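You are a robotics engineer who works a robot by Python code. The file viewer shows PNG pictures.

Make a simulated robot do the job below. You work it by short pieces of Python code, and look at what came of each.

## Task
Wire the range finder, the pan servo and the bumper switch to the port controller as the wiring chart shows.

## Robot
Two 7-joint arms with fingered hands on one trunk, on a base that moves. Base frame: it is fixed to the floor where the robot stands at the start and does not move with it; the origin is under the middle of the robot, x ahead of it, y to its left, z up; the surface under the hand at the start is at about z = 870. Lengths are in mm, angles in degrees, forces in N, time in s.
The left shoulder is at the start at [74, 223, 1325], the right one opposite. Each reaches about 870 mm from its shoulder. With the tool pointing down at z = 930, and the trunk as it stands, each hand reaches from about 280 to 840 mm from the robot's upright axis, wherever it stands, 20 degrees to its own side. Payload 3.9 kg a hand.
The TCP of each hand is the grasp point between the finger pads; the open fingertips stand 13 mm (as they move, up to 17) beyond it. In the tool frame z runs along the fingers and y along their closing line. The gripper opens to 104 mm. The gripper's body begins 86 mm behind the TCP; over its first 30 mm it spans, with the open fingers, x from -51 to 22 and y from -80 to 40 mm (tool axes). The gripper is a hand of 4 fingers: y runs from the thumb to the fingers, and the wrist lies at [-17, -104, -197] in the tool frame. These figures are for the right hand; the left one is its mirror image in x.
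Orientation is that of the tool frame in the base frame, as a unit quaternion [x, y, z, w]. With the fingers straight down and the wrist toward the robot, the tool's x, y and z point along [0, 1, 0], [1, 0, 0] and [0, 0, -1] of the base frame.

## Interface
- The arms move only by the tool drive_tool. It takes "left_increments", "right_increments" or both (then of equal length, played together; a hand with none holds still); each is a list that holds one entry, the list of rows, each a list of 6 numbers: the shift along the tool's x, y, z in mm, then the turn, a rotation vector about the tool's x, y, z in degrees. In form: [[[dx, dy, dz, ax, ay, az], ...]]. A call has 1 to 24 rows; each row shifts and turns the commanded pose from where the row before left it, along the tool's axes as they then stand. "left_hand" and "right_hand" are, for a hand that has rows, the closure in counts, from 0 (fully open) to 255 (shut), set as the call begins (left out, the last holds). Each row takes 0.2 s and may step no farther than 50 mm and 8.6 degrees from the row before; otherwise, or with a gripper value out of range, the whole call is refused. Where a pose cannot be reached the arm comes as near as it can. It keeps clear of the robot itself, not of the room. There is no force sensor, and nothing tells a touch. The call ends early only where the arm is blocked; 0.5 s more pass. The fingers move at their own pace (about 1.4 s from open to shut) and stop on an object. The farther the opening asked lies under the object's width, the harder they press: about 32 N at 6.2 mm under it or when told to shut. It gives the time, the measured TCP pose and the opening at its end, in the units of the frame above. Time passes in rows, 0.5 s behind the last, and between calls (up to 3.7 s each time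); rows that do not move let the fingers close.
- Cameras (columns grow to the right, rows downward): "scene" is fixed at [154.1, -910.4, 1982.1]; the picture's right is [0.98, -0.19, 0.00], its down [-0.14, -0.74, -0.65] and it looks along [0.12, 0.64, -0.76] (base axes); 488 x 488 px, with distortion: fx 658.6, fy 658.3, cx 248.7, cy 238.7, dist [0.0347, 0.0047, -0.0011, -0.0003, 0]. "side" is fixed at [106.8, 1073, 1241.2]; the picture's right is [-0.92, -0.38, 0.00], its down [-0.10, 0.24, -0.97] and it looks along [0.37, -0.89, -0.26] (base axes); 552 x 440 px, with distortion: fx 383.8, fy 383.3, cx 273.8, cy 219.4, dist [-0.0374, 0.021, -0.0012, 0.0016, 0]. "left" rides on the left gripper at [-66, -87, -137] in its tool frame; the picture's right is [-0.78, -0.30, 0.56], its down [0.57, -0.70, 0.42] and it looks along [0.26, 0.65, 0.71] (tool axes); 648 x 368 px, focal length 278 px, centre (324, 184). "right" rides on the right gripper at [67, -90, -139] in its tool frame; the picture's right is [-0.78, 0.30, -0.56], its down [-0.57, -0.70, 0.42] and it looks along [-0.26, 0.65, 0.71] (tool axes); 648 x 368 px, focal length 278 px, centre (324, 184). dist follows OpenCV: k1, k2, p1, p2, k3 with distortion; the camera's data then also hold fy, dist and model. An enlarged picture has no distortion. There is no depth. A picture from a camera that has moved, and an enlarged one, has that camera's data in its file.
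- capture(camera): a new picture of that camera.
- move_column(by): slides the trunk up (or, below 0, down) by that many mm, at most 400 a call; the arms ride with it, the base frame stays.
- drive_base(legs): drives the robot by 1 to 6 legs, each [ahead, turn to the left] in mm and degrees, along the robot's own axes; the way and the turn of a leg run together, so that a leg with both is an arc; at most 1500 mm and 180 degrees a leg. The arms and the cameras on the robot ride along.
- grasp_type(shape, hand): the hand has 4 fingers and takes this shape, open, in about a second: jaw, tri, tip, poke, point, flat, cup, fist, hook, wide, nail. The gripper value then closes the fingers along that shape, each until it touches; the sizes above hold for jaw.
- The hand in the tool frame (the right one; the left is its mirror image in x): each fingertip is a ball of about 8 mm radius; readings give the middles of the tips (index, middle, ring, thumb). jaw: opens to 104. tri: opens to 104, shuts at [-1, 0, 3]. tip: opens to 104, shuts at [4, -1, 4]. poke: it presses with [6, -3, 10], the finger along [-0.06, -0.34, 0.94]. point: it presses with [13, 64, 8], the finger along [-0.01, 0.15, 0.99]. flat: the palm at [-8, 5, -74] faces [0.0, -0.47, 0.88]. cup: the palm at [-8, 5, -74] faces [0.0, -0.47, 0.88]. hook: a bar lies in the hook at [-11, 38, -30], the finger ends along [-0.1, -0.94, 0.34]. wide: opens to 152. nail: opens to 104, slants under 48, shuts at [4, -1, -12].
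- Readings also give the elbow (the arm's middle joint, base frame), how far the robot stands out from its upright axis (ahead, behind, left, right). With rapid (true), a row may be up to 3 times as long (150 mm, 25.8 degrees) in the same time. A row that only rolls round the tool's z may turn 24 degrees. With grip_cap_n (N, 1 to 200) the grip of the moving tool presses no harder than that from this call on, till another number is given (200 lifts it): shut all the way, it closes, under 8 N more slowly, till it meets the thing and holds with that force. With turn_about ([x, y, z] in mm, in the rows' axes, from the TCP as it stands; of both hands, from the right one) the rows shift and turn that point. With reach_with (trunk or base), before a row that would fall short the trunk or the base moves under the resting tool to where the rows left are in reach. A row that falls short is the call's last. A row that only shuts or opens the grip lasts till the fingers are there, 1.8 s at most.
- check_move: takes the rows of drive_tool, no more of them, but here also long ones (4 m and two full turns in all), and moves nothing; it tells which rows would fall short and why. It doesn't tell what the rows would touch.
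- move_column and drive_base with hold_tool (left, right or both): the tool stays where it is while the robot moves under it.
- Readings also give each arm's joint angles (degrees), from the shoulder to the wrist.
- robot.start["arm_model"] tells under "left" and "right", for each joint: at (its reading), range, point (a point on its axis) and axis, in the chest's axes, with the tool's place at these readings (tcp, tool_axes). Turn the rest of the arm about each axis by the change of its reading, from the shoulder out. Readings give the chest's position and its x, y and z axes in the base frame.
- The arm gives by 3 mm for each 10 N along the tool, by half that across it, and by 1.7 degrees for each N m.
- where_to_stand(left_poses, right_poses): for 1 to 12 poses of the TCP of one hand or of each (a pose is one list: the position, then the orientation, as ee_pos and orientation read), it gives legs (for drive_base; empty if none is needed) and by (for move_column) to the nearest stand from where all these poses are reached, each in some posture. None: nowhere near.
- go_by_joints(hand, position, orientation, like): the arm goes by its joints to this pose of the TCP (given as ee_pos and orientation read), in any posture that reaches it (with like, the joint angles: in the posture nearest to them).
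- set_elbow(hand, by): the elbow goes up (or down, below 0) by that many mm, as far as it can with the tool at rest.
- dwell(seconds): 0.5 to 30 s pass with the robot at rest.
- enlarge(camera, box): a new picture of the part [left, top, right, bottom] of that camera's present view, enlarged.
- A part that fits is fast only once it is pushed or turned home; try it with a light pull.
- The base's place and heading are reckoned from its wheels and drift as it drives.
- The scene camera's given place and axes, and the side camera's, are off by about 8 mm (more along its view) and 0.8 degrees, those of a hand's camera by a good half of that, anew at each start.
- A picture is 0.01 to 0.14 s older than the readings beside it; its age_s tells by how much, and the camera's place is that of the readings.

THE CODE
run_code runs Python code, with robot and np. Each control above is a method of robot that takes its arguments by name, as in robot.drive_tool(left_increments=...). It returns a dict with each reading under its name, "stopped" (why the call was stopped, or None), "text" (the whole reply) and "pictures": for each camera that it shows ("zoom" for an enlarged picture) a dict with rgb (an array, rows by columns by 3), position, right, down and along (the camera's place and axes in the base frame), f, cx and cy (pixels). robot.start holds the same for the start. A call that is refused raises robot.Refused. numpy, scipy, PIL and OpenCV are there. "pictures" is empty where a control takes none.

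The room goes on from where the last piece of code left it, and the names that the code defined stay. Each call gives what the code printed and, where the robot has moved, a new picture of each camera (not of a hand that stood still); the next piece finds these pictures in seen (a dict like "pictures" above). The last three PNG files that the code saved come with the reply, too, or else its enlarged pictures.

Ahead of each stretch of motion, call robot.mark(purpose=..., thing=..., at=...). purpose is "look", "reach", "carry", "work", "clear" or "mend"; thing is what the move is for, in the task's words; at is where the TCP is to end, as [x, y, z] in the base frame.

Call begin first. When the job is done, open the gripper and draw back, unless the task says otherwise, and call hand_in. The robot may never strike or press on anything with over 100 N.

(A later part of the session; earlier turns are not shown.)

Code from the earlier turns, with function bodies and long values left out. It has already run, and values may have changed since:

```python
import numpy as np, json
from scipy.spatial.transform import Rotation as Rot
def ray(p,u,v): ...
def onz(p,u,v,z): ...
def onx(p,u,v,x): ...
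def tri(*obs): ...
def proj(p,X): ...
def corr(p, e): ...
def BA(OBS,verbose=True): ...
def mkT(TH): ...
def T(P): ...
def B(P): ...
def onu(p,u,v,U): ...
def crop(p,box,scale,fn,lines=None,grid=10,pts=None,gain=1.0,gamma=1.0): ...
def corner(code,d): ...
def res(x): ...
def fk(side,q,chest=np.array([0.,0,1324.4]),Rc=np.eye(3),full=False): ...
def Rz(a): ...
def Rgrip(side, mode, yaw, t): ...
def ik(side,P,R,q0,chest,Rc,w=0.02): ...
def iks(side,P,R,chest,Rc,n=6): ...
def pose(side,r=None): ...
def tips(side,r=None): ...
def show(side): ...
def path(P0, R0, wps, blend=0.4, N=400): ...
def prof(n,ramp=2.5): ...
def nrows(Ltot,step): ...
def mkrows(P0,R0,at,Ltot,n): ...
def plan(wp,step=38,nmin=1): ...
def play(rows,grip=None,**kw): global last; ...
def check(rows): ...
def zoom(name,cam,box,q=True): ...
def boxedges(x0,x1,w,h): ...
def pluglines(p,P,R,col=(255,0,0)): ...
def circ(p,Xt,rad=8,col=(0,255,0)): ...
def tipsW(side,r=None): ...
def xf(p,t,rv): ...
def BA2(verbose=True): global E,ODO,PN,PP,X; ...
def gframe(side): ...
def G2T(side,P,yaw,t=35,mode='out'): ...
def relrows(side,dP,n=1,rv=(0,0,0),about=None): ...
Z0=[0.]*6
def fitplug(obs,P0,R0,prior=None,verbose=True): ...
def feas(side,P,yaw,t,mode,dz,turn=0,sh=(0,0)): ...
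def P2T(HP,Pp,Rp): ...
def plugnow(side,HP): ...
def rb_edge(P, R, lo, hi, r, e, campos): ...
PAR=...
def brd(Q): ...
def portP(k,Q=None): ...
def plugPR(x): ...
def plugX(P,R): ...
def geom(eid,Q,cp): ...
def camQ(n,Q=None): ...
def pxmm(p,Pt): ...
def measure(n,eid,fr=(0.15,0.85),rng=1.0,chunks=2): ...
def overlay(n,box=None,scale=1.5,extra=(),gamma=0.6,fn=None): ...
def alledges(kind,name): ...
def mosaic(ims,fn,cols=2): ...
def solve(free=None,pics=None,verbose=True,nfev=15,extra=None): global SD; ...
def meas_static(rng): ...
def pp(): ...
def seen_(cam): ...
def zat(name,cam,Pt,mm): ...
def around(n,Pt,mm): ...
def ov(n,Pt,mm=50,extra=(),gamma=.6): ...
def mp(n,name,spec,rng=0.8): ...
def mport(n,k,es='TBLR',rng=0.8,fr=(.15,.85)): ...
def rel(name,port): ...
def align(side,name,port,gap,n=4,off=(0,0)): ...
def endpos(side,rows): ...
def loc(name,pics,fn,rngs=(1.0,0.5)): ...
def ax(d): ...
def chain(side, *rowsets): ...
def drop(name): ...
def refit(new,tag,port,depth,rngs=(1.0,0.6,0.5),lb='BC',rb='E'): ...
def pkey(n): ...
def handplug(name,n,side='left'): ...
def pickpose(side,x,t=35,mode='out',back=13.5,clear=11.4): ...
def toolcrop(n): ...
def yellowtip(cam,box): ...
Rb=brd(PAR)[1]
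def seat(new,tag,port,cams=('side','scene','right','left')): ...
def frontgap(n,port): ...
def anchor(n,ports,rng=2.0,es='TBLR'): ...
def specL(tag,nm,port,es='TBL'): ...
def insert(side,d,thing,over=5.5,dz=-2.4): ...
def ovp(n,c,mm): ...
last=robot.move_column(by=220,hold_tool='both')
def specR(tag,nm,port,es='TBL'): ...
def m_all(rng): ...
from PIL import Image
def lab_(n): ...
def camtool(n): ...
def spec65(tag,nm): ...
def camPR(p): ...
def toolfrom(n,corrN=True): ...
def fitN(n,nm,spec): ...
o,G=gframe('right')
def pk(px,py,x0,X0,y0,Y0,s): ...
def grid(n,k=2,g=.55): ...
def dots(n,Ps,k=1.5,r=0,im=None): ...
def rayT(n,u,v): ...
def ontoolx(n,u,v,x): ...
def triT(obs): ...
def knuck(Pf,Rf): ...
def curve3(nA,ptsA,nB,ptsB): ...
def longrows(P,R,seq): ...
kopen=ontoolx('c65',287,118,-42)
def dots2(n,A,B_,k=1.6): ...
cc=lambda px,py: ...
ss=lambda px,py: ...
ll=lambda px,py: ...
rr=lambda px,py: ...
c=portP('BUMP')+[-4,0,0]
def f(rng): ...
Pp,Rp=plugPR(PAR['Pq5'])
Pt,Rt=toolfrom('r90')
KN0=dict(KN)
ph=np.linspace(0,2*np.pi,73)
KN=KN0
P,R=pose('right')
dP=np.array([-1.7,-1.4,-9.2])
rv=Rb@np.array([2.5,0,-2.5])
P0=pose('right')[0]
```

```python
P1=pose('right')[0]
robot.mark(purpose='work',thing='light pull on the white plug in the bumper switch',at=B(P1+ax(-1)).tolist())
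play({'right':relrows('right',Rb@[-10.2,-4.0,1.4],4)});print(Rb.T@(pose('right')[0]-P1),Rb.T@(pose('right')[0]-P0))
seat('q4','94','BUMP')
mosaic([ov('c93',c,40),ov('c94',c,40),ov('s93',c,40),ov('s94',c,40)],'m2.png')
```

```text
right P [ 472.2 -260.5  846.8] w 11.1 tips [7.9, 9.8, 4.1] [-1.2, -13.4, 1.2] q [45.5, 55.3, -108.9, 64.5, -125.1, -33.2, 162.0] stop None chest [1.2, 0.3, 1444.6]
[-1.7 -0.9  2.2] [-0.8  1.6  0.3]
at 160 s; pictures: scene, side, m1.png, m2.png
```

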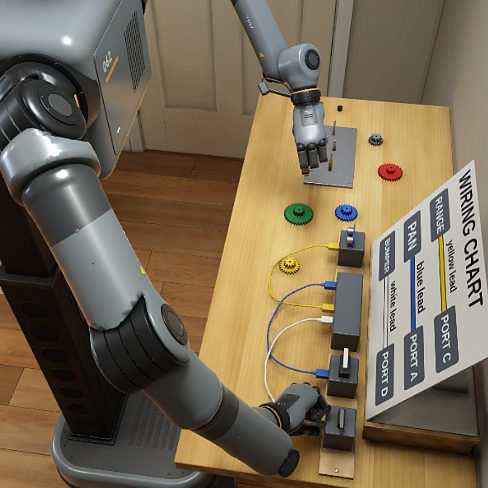

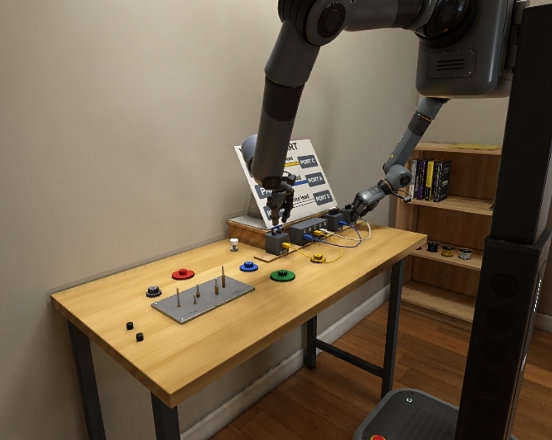

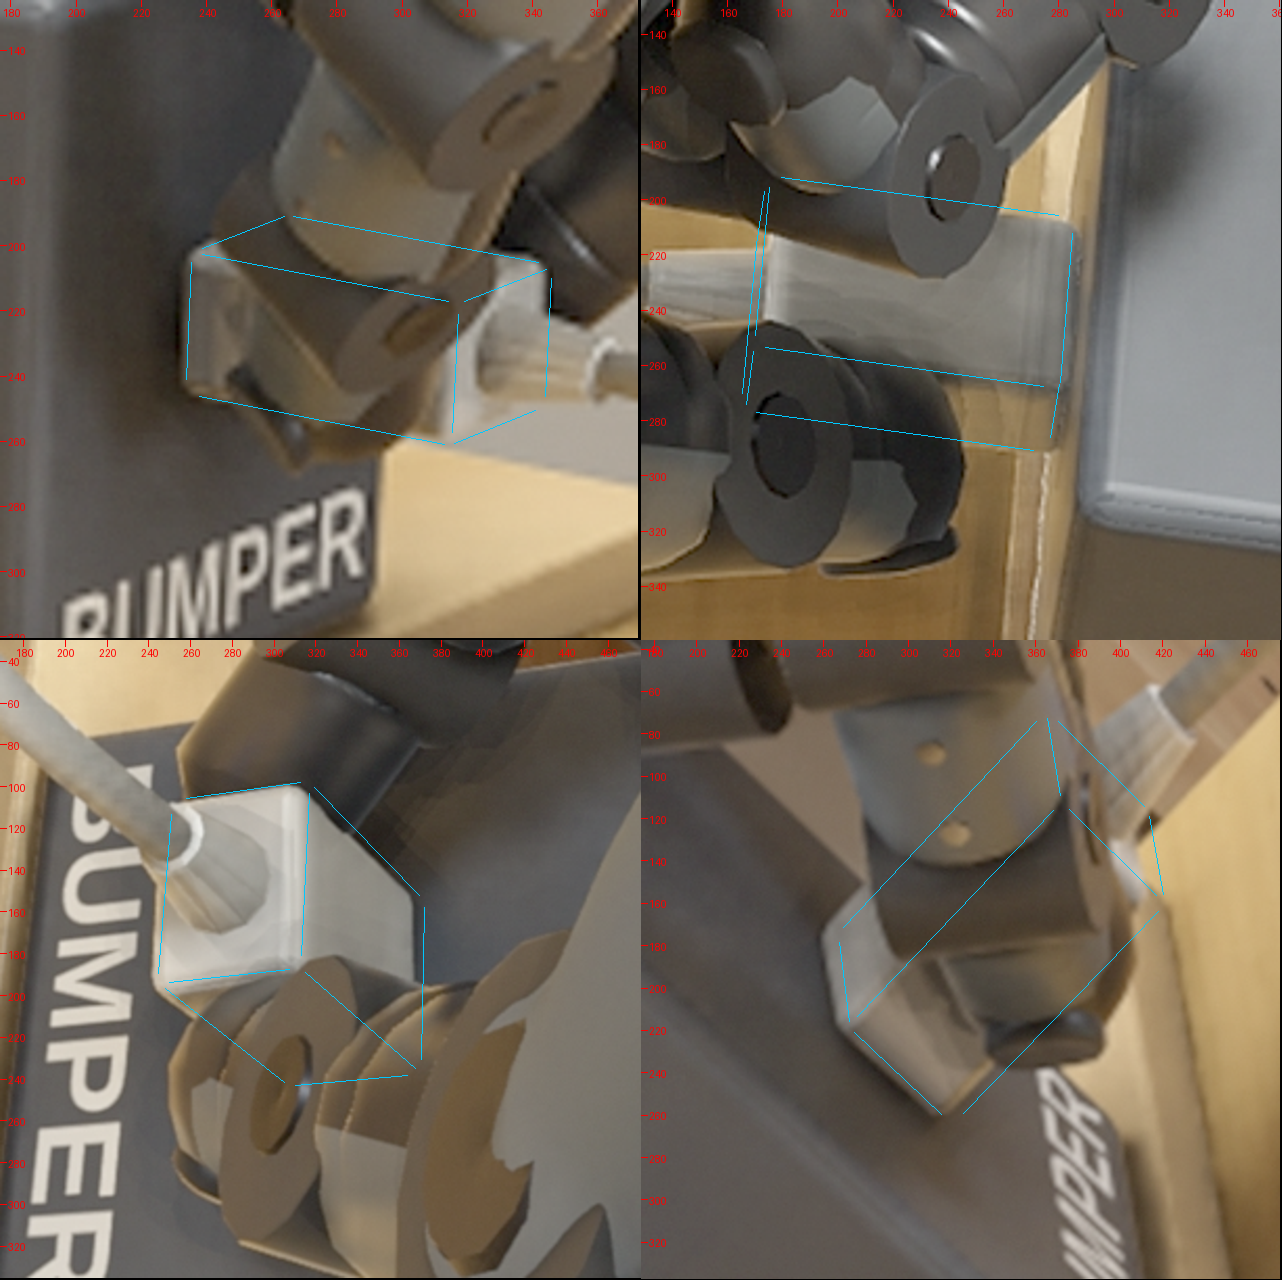

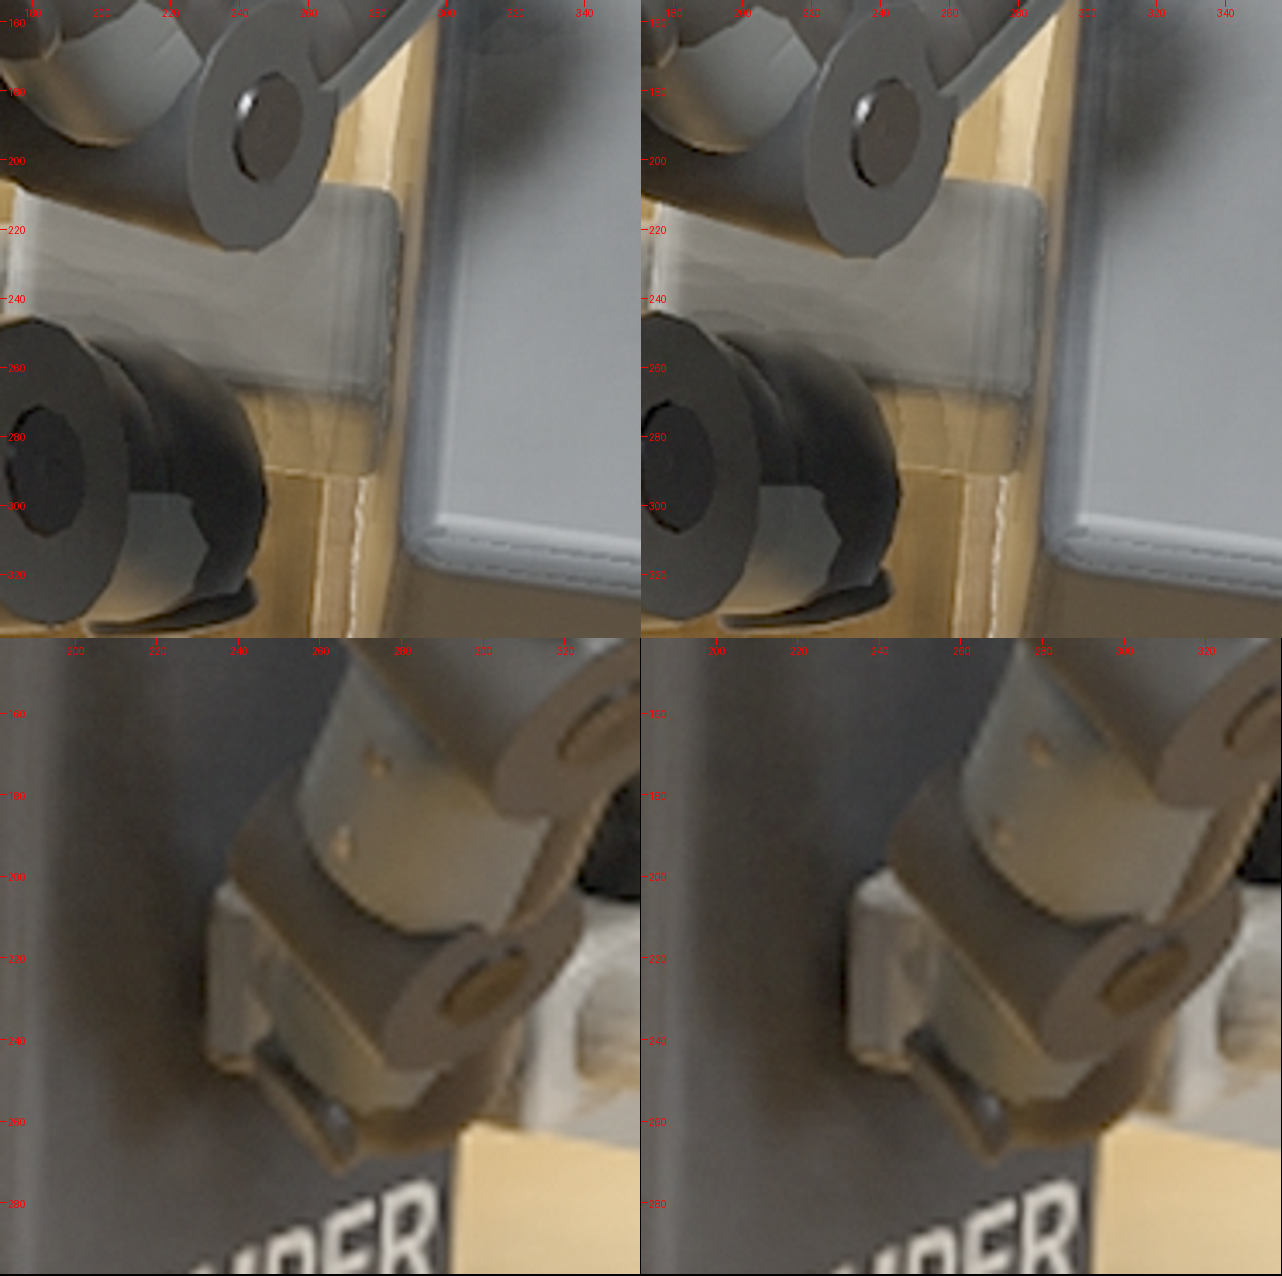

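```python
ims=[];ims2=[]
for k in ('RANGE','A','C','D','PAN'):
    c=portP(k)+[-8,0,0];zat('cF'+k,'scene',c,105);zat('sF'+k,'side',c,70)
    frontgap('cF'+k,k);ims.append(ov('cF'+k,c,40).resize((426,426)));ims2.append(ov('sF'+k,c,50).resize((426,426)))
mosaic(ims,'m1.png',3);mosaic(ims2,'m2.png',3)
print(pose('left'),tipsW('left'))
```

```text
cFRANGE RANGE gap [[0.03, 0.03, 0.03], [-0.14, 0.24, 0.18]]
cFA A gap [[-0.02, 0.03, 0.14], [-0.4, -0.4, -0.4]]
cFC C gap [[-0.09, -0.03, 0.02], [0.18, 0.29, 0.18]]
cFD D gap [[0.04, 0.09, 0.2], [0.93, 1.04, 0.46]]
cFPAN PAN gap [[-0.13, -0.08, 0.03], [-0.25, -0.3]]
(array([403.7, 290.4, 964.6]), array([[ 1. ,  0.2,  0.2],
       [ 0.2, -1. , -0. ],
       [ 0.2,  0.1, -1. ]])) [[ 399.6  274.1  959.7]
 [ 405.6  298.8 1010.9]
 [ 422.3  305.7 1021.7]
 [ 400.7  306.9  960.6]]
at 160 s; pictures: m1.png, m2.png
```

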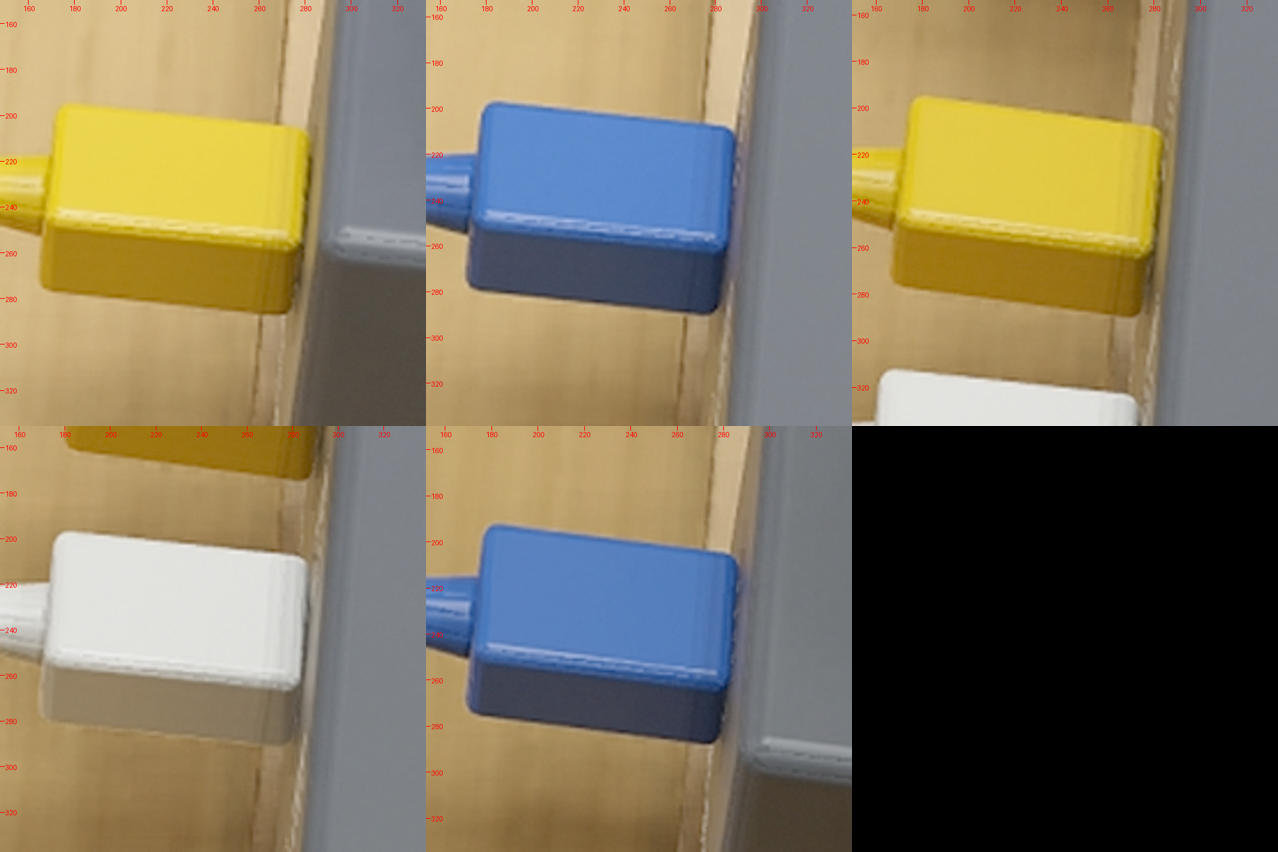

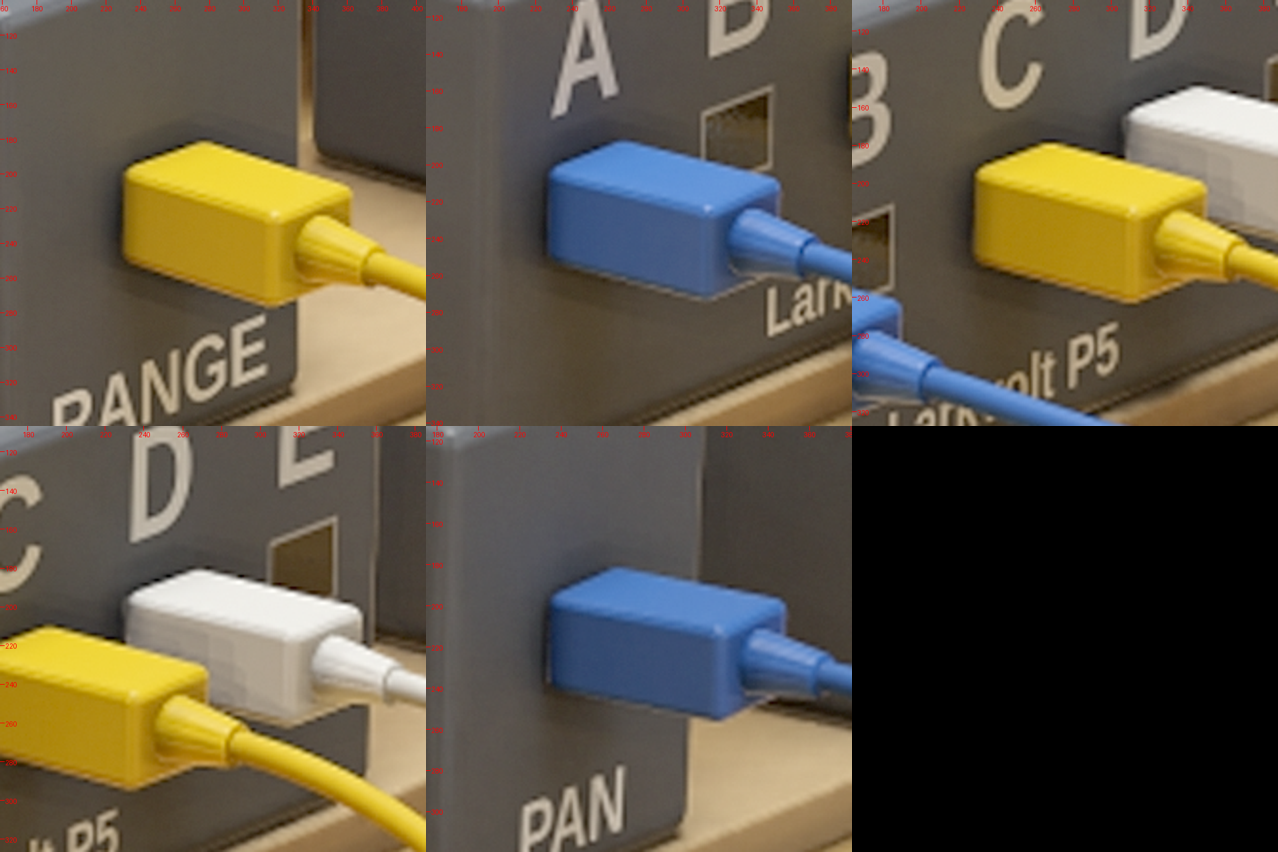

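```python
P,R=pose('right');PL,RL=pose('left')
r1=plan({'right':[(P+[-14,0,20],R),(P+[-34,0,58],R)]},step=26)
print(robot.check_move(right_increments=[longrows(P,R,[(P+[-34,0,58],R),(P+[-85,0,150],R)])],left_increments=[longrows(PL,RL,[(PL,RL),(PL+[-25,0,45],RL)])])['text'])
```

```text
every row is in reach
left fingertips at the last pose, as now bent (base frame): [[444.0, 135.0, 1004.0], [458.0, 156.0, 1055.0], [476.0, 157.0, 1066.0], [456.0, 165.0, 1004.0]]
right fingertips at the last pose, as now bent (base frame): [[281.0, -364.0, 991.0], [256.0, -374.0, 1050.0], [263.0, -385.0, 1065.0], [273.0, -387.0, 993.0]]
at 160 s; pictures: scene, side
```

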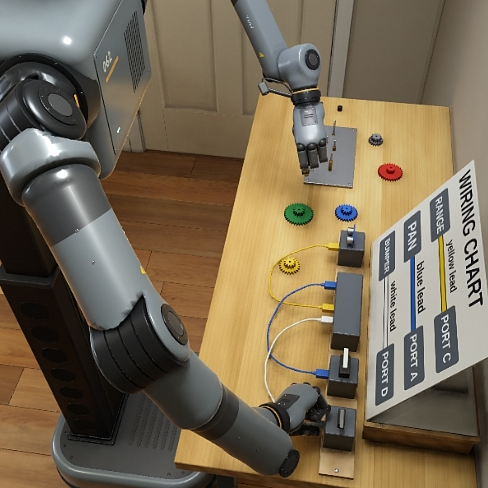

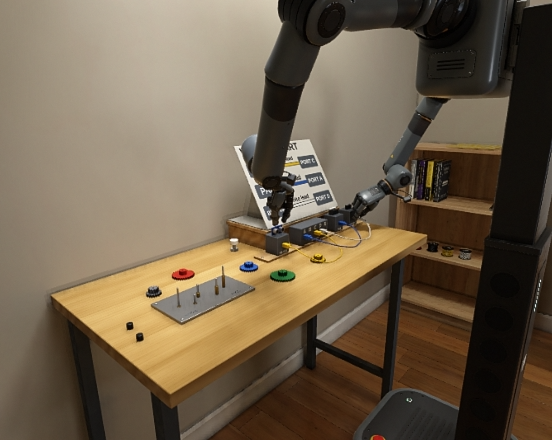

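```python
robot.mark(purpose='clear',thing='white plug in the bumper switch',at=B(P+[-85,0,150]).tolist())
play({'right':[Z0]*2},grip={'right':196})
play({'right':relrows('right',np.array([-42,0,68.]),4)})
P,R=pose('right');PL,RL=pose('left')
rows=plan({'right':[(P+[-43,0,82],R)],'left':[(PL+[-25,0,45],RL)]},step=20,nmin=6)
play(rows,grip={'right':0,'left':0});print('out of reach' in last['text'])
c=portP('BUMP')+[-8,0,0];zat('cFB','scene',c,105);zat('sFB','side',c,70);frontgap('cFB','BUMP')
mosaic([ov('cFB',c,40),ov('sFB',c,50)],'m1.png')
cw=np.array([470,-30,840.]);zat('cZ','scene',cw+[60,0,0],620);zat('sZ','side',cw+[0,20,20],330)
mosaic([grid('cZ',1.6,.8),grid('sZ',1.6,.7)],'m2.png')
```

```text
right P [ 471.8 -260.6  845.4] w 25.3 tips [8.0, 19.2, 4.1] [0.3, -19.8, 3.7] q [45.5, 55.2, -109.1, 64.5, -125.2, -33.2, 162.1] stop None chest [0.7, 0.6, 1444.6]
right P [ 429.3 -260.   915.1] w 25.3 tips [8.0, 19.2, 4.1] [0.3, -19.8, 3.7] q [46.4, 72.1, -106.5, 88.0, -121.8, -27.4, 152.1] stop None chest [1.5, 0.1, 1444.2]
right P [ 387.9 -260.6  996.5] w 95.7 tips [11.5, 57.5, 2.4] [0.1, -59.4, 0.6] q [50.7, 89.5, -107.9, 108.9, -121.3, -23.0, 148.5] stop None chest [1.1, 0.2, 1444.2]
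left P [ 378.3  289.6 1009.1] w 94.5 tips [-12.2, 55.8, 4.7] [-0.3, -60.7, 0.4] q [25.9, 93.8, -82.0, 110.1, -15.7, 21.8, 45.0] stop None chest [1.1, 0.2, 1444.2]
False
cFB BUMP gap [[-0.18, -0.07, -0.02], [0.19, 0.67, 0.24]]
at 166 s; pictures: scene, right, left, side, m1.png, m2.png
```

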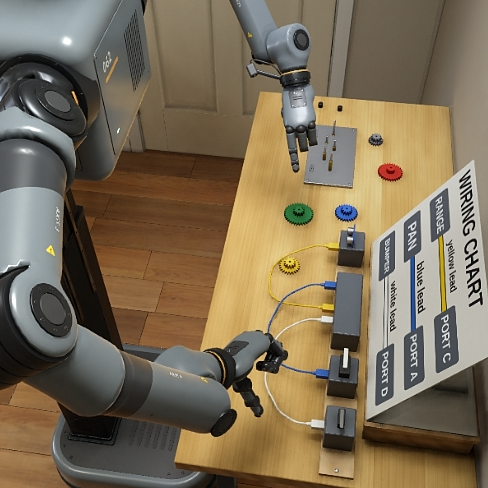

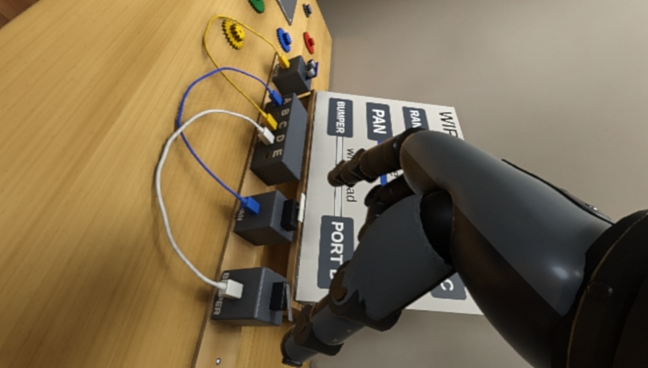

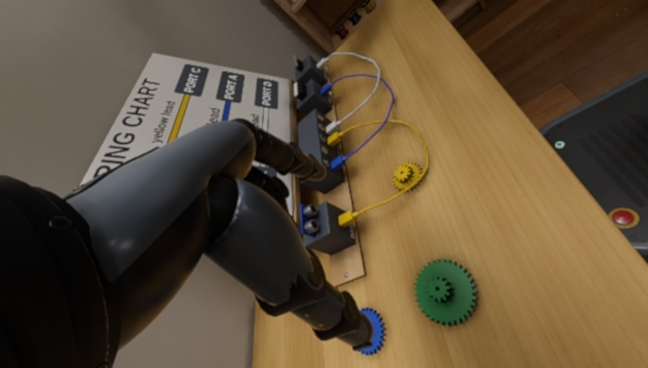

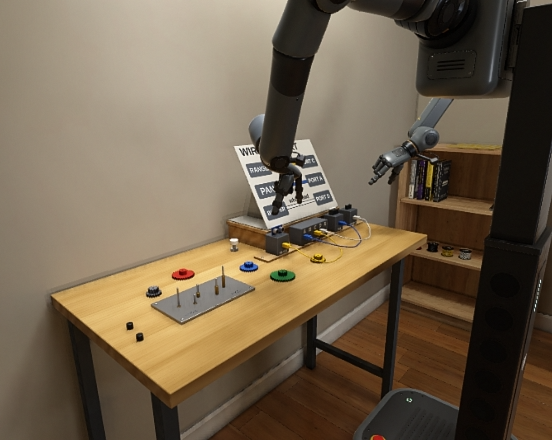

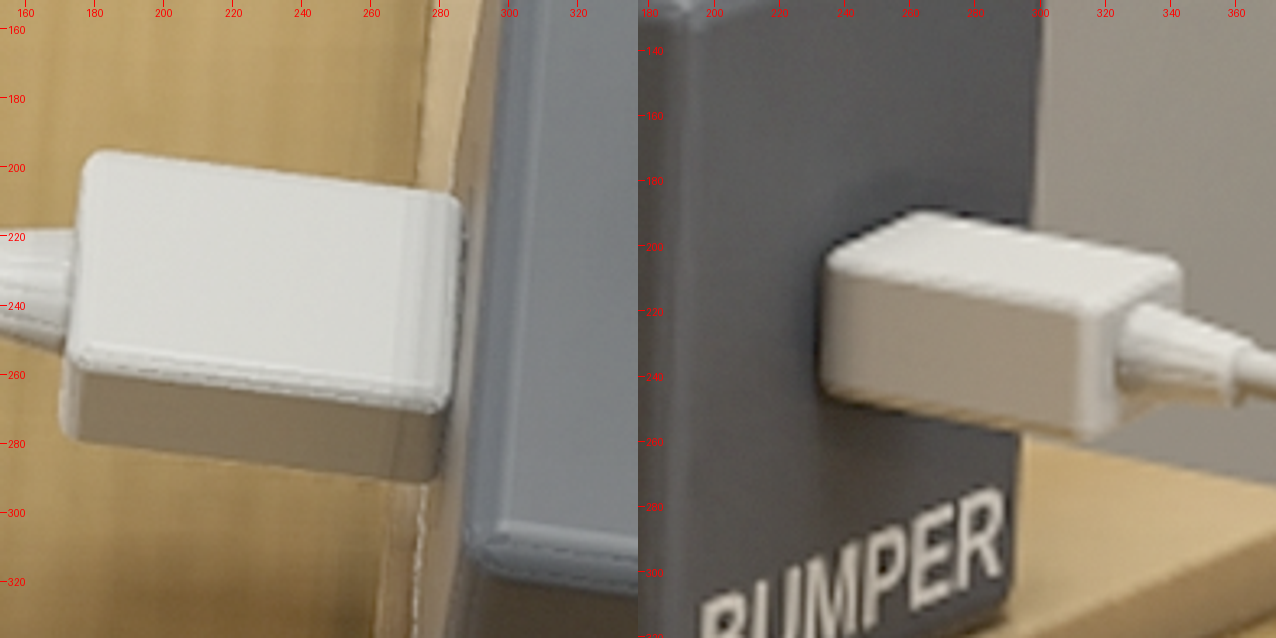

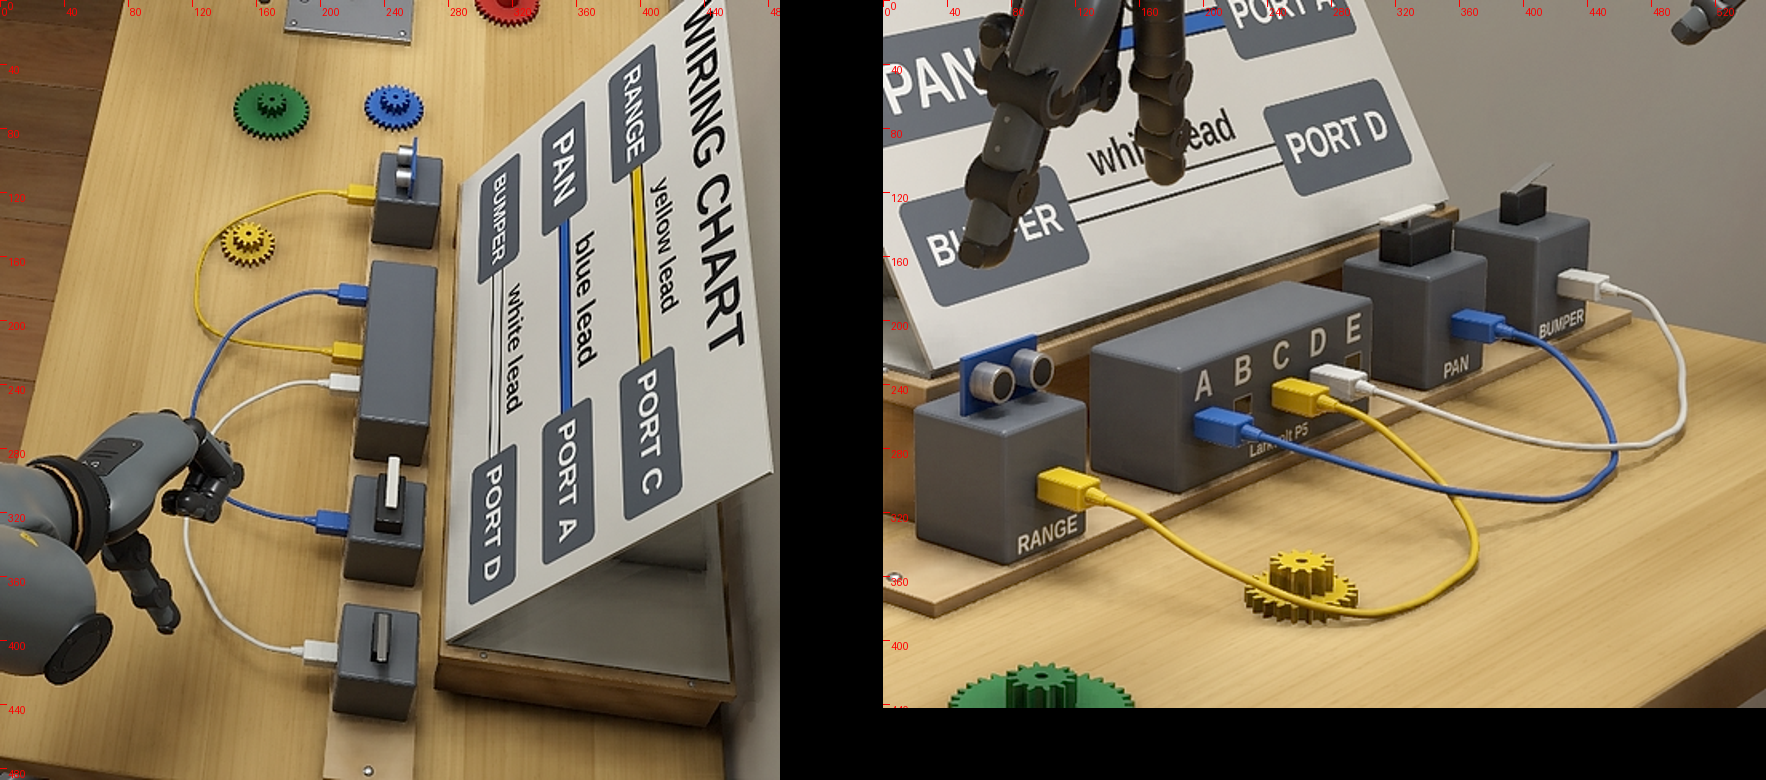

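```python
def up(a,box,k): 
    im=Image.fromarray(a).crop(box);return im.resize((im.size[0]*k,im.size[1]*k),Image.BICUBIC)
s0=robot.start['pictures']
mosaic([up(s0['scene']['rgb'],(220,85,488,488),2),up(seen['scene']['rgb'],(220,85,488,488),2)],'m1.png')
mosaic([up(s0['side']['rgb'],(100,190,490,350),3),up(seen['side']['rgb'],(100,190,490,350),3)],'m2.png',1)
for k in ('RANGE','A','C','D','PAN','BUMP'):
    zat('cG'+k,'scene',portP(k)+[-8,0,0],105);frontgap('cG'+k,k)
```

```text
cGRANGE RANGE gap [[0.03, 0.03, 0.03], [-0.14, 0.24, 0.18]]
cGA A gap [[-0.02, 0.03, 0.14], [-0.4, -0.4, -0.4]]
cGC C gap [[-0.09, -0.03, 0.02], [0.12, 0.29, 0.18]]
cGD D gap [[0.04, 0.09, 0.14], [0.88, 1.04, 0.46]]
cGPAN PAN gap [[-0.13, -0.08, 0.03], [-0.25, -0.3]]
cGBUMP BUMP gap [[-0.18, -0.07, -0.02], [0.19, 0.61, 0.19]]
at 168 s; pictures: m1.png, m2.png
```

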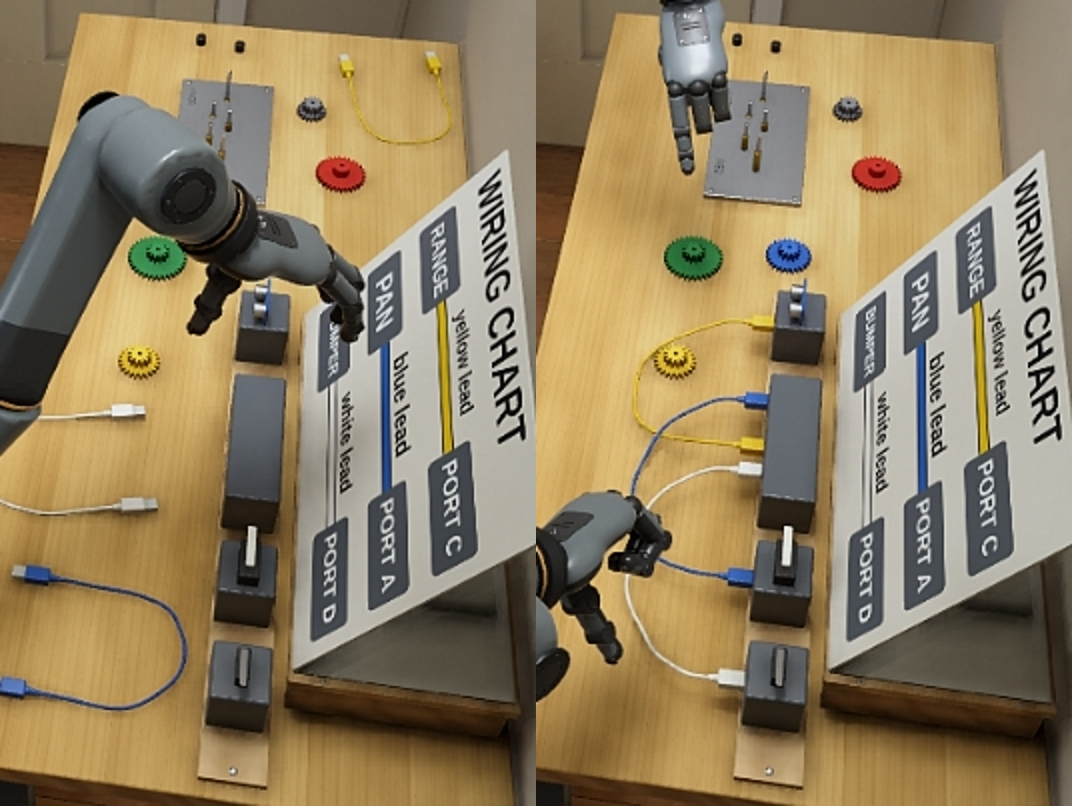

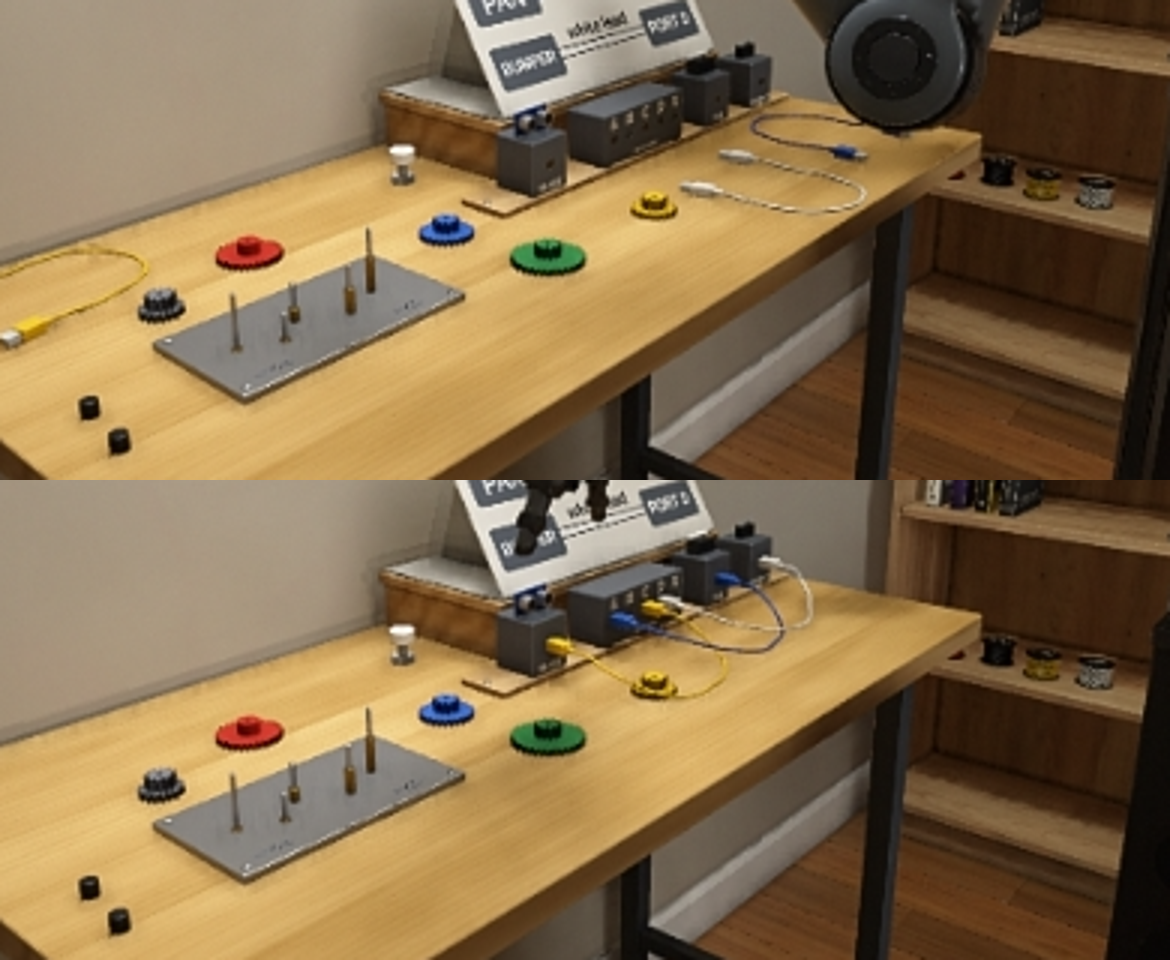

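Request:
hand_in()

```text
Handed in.
```

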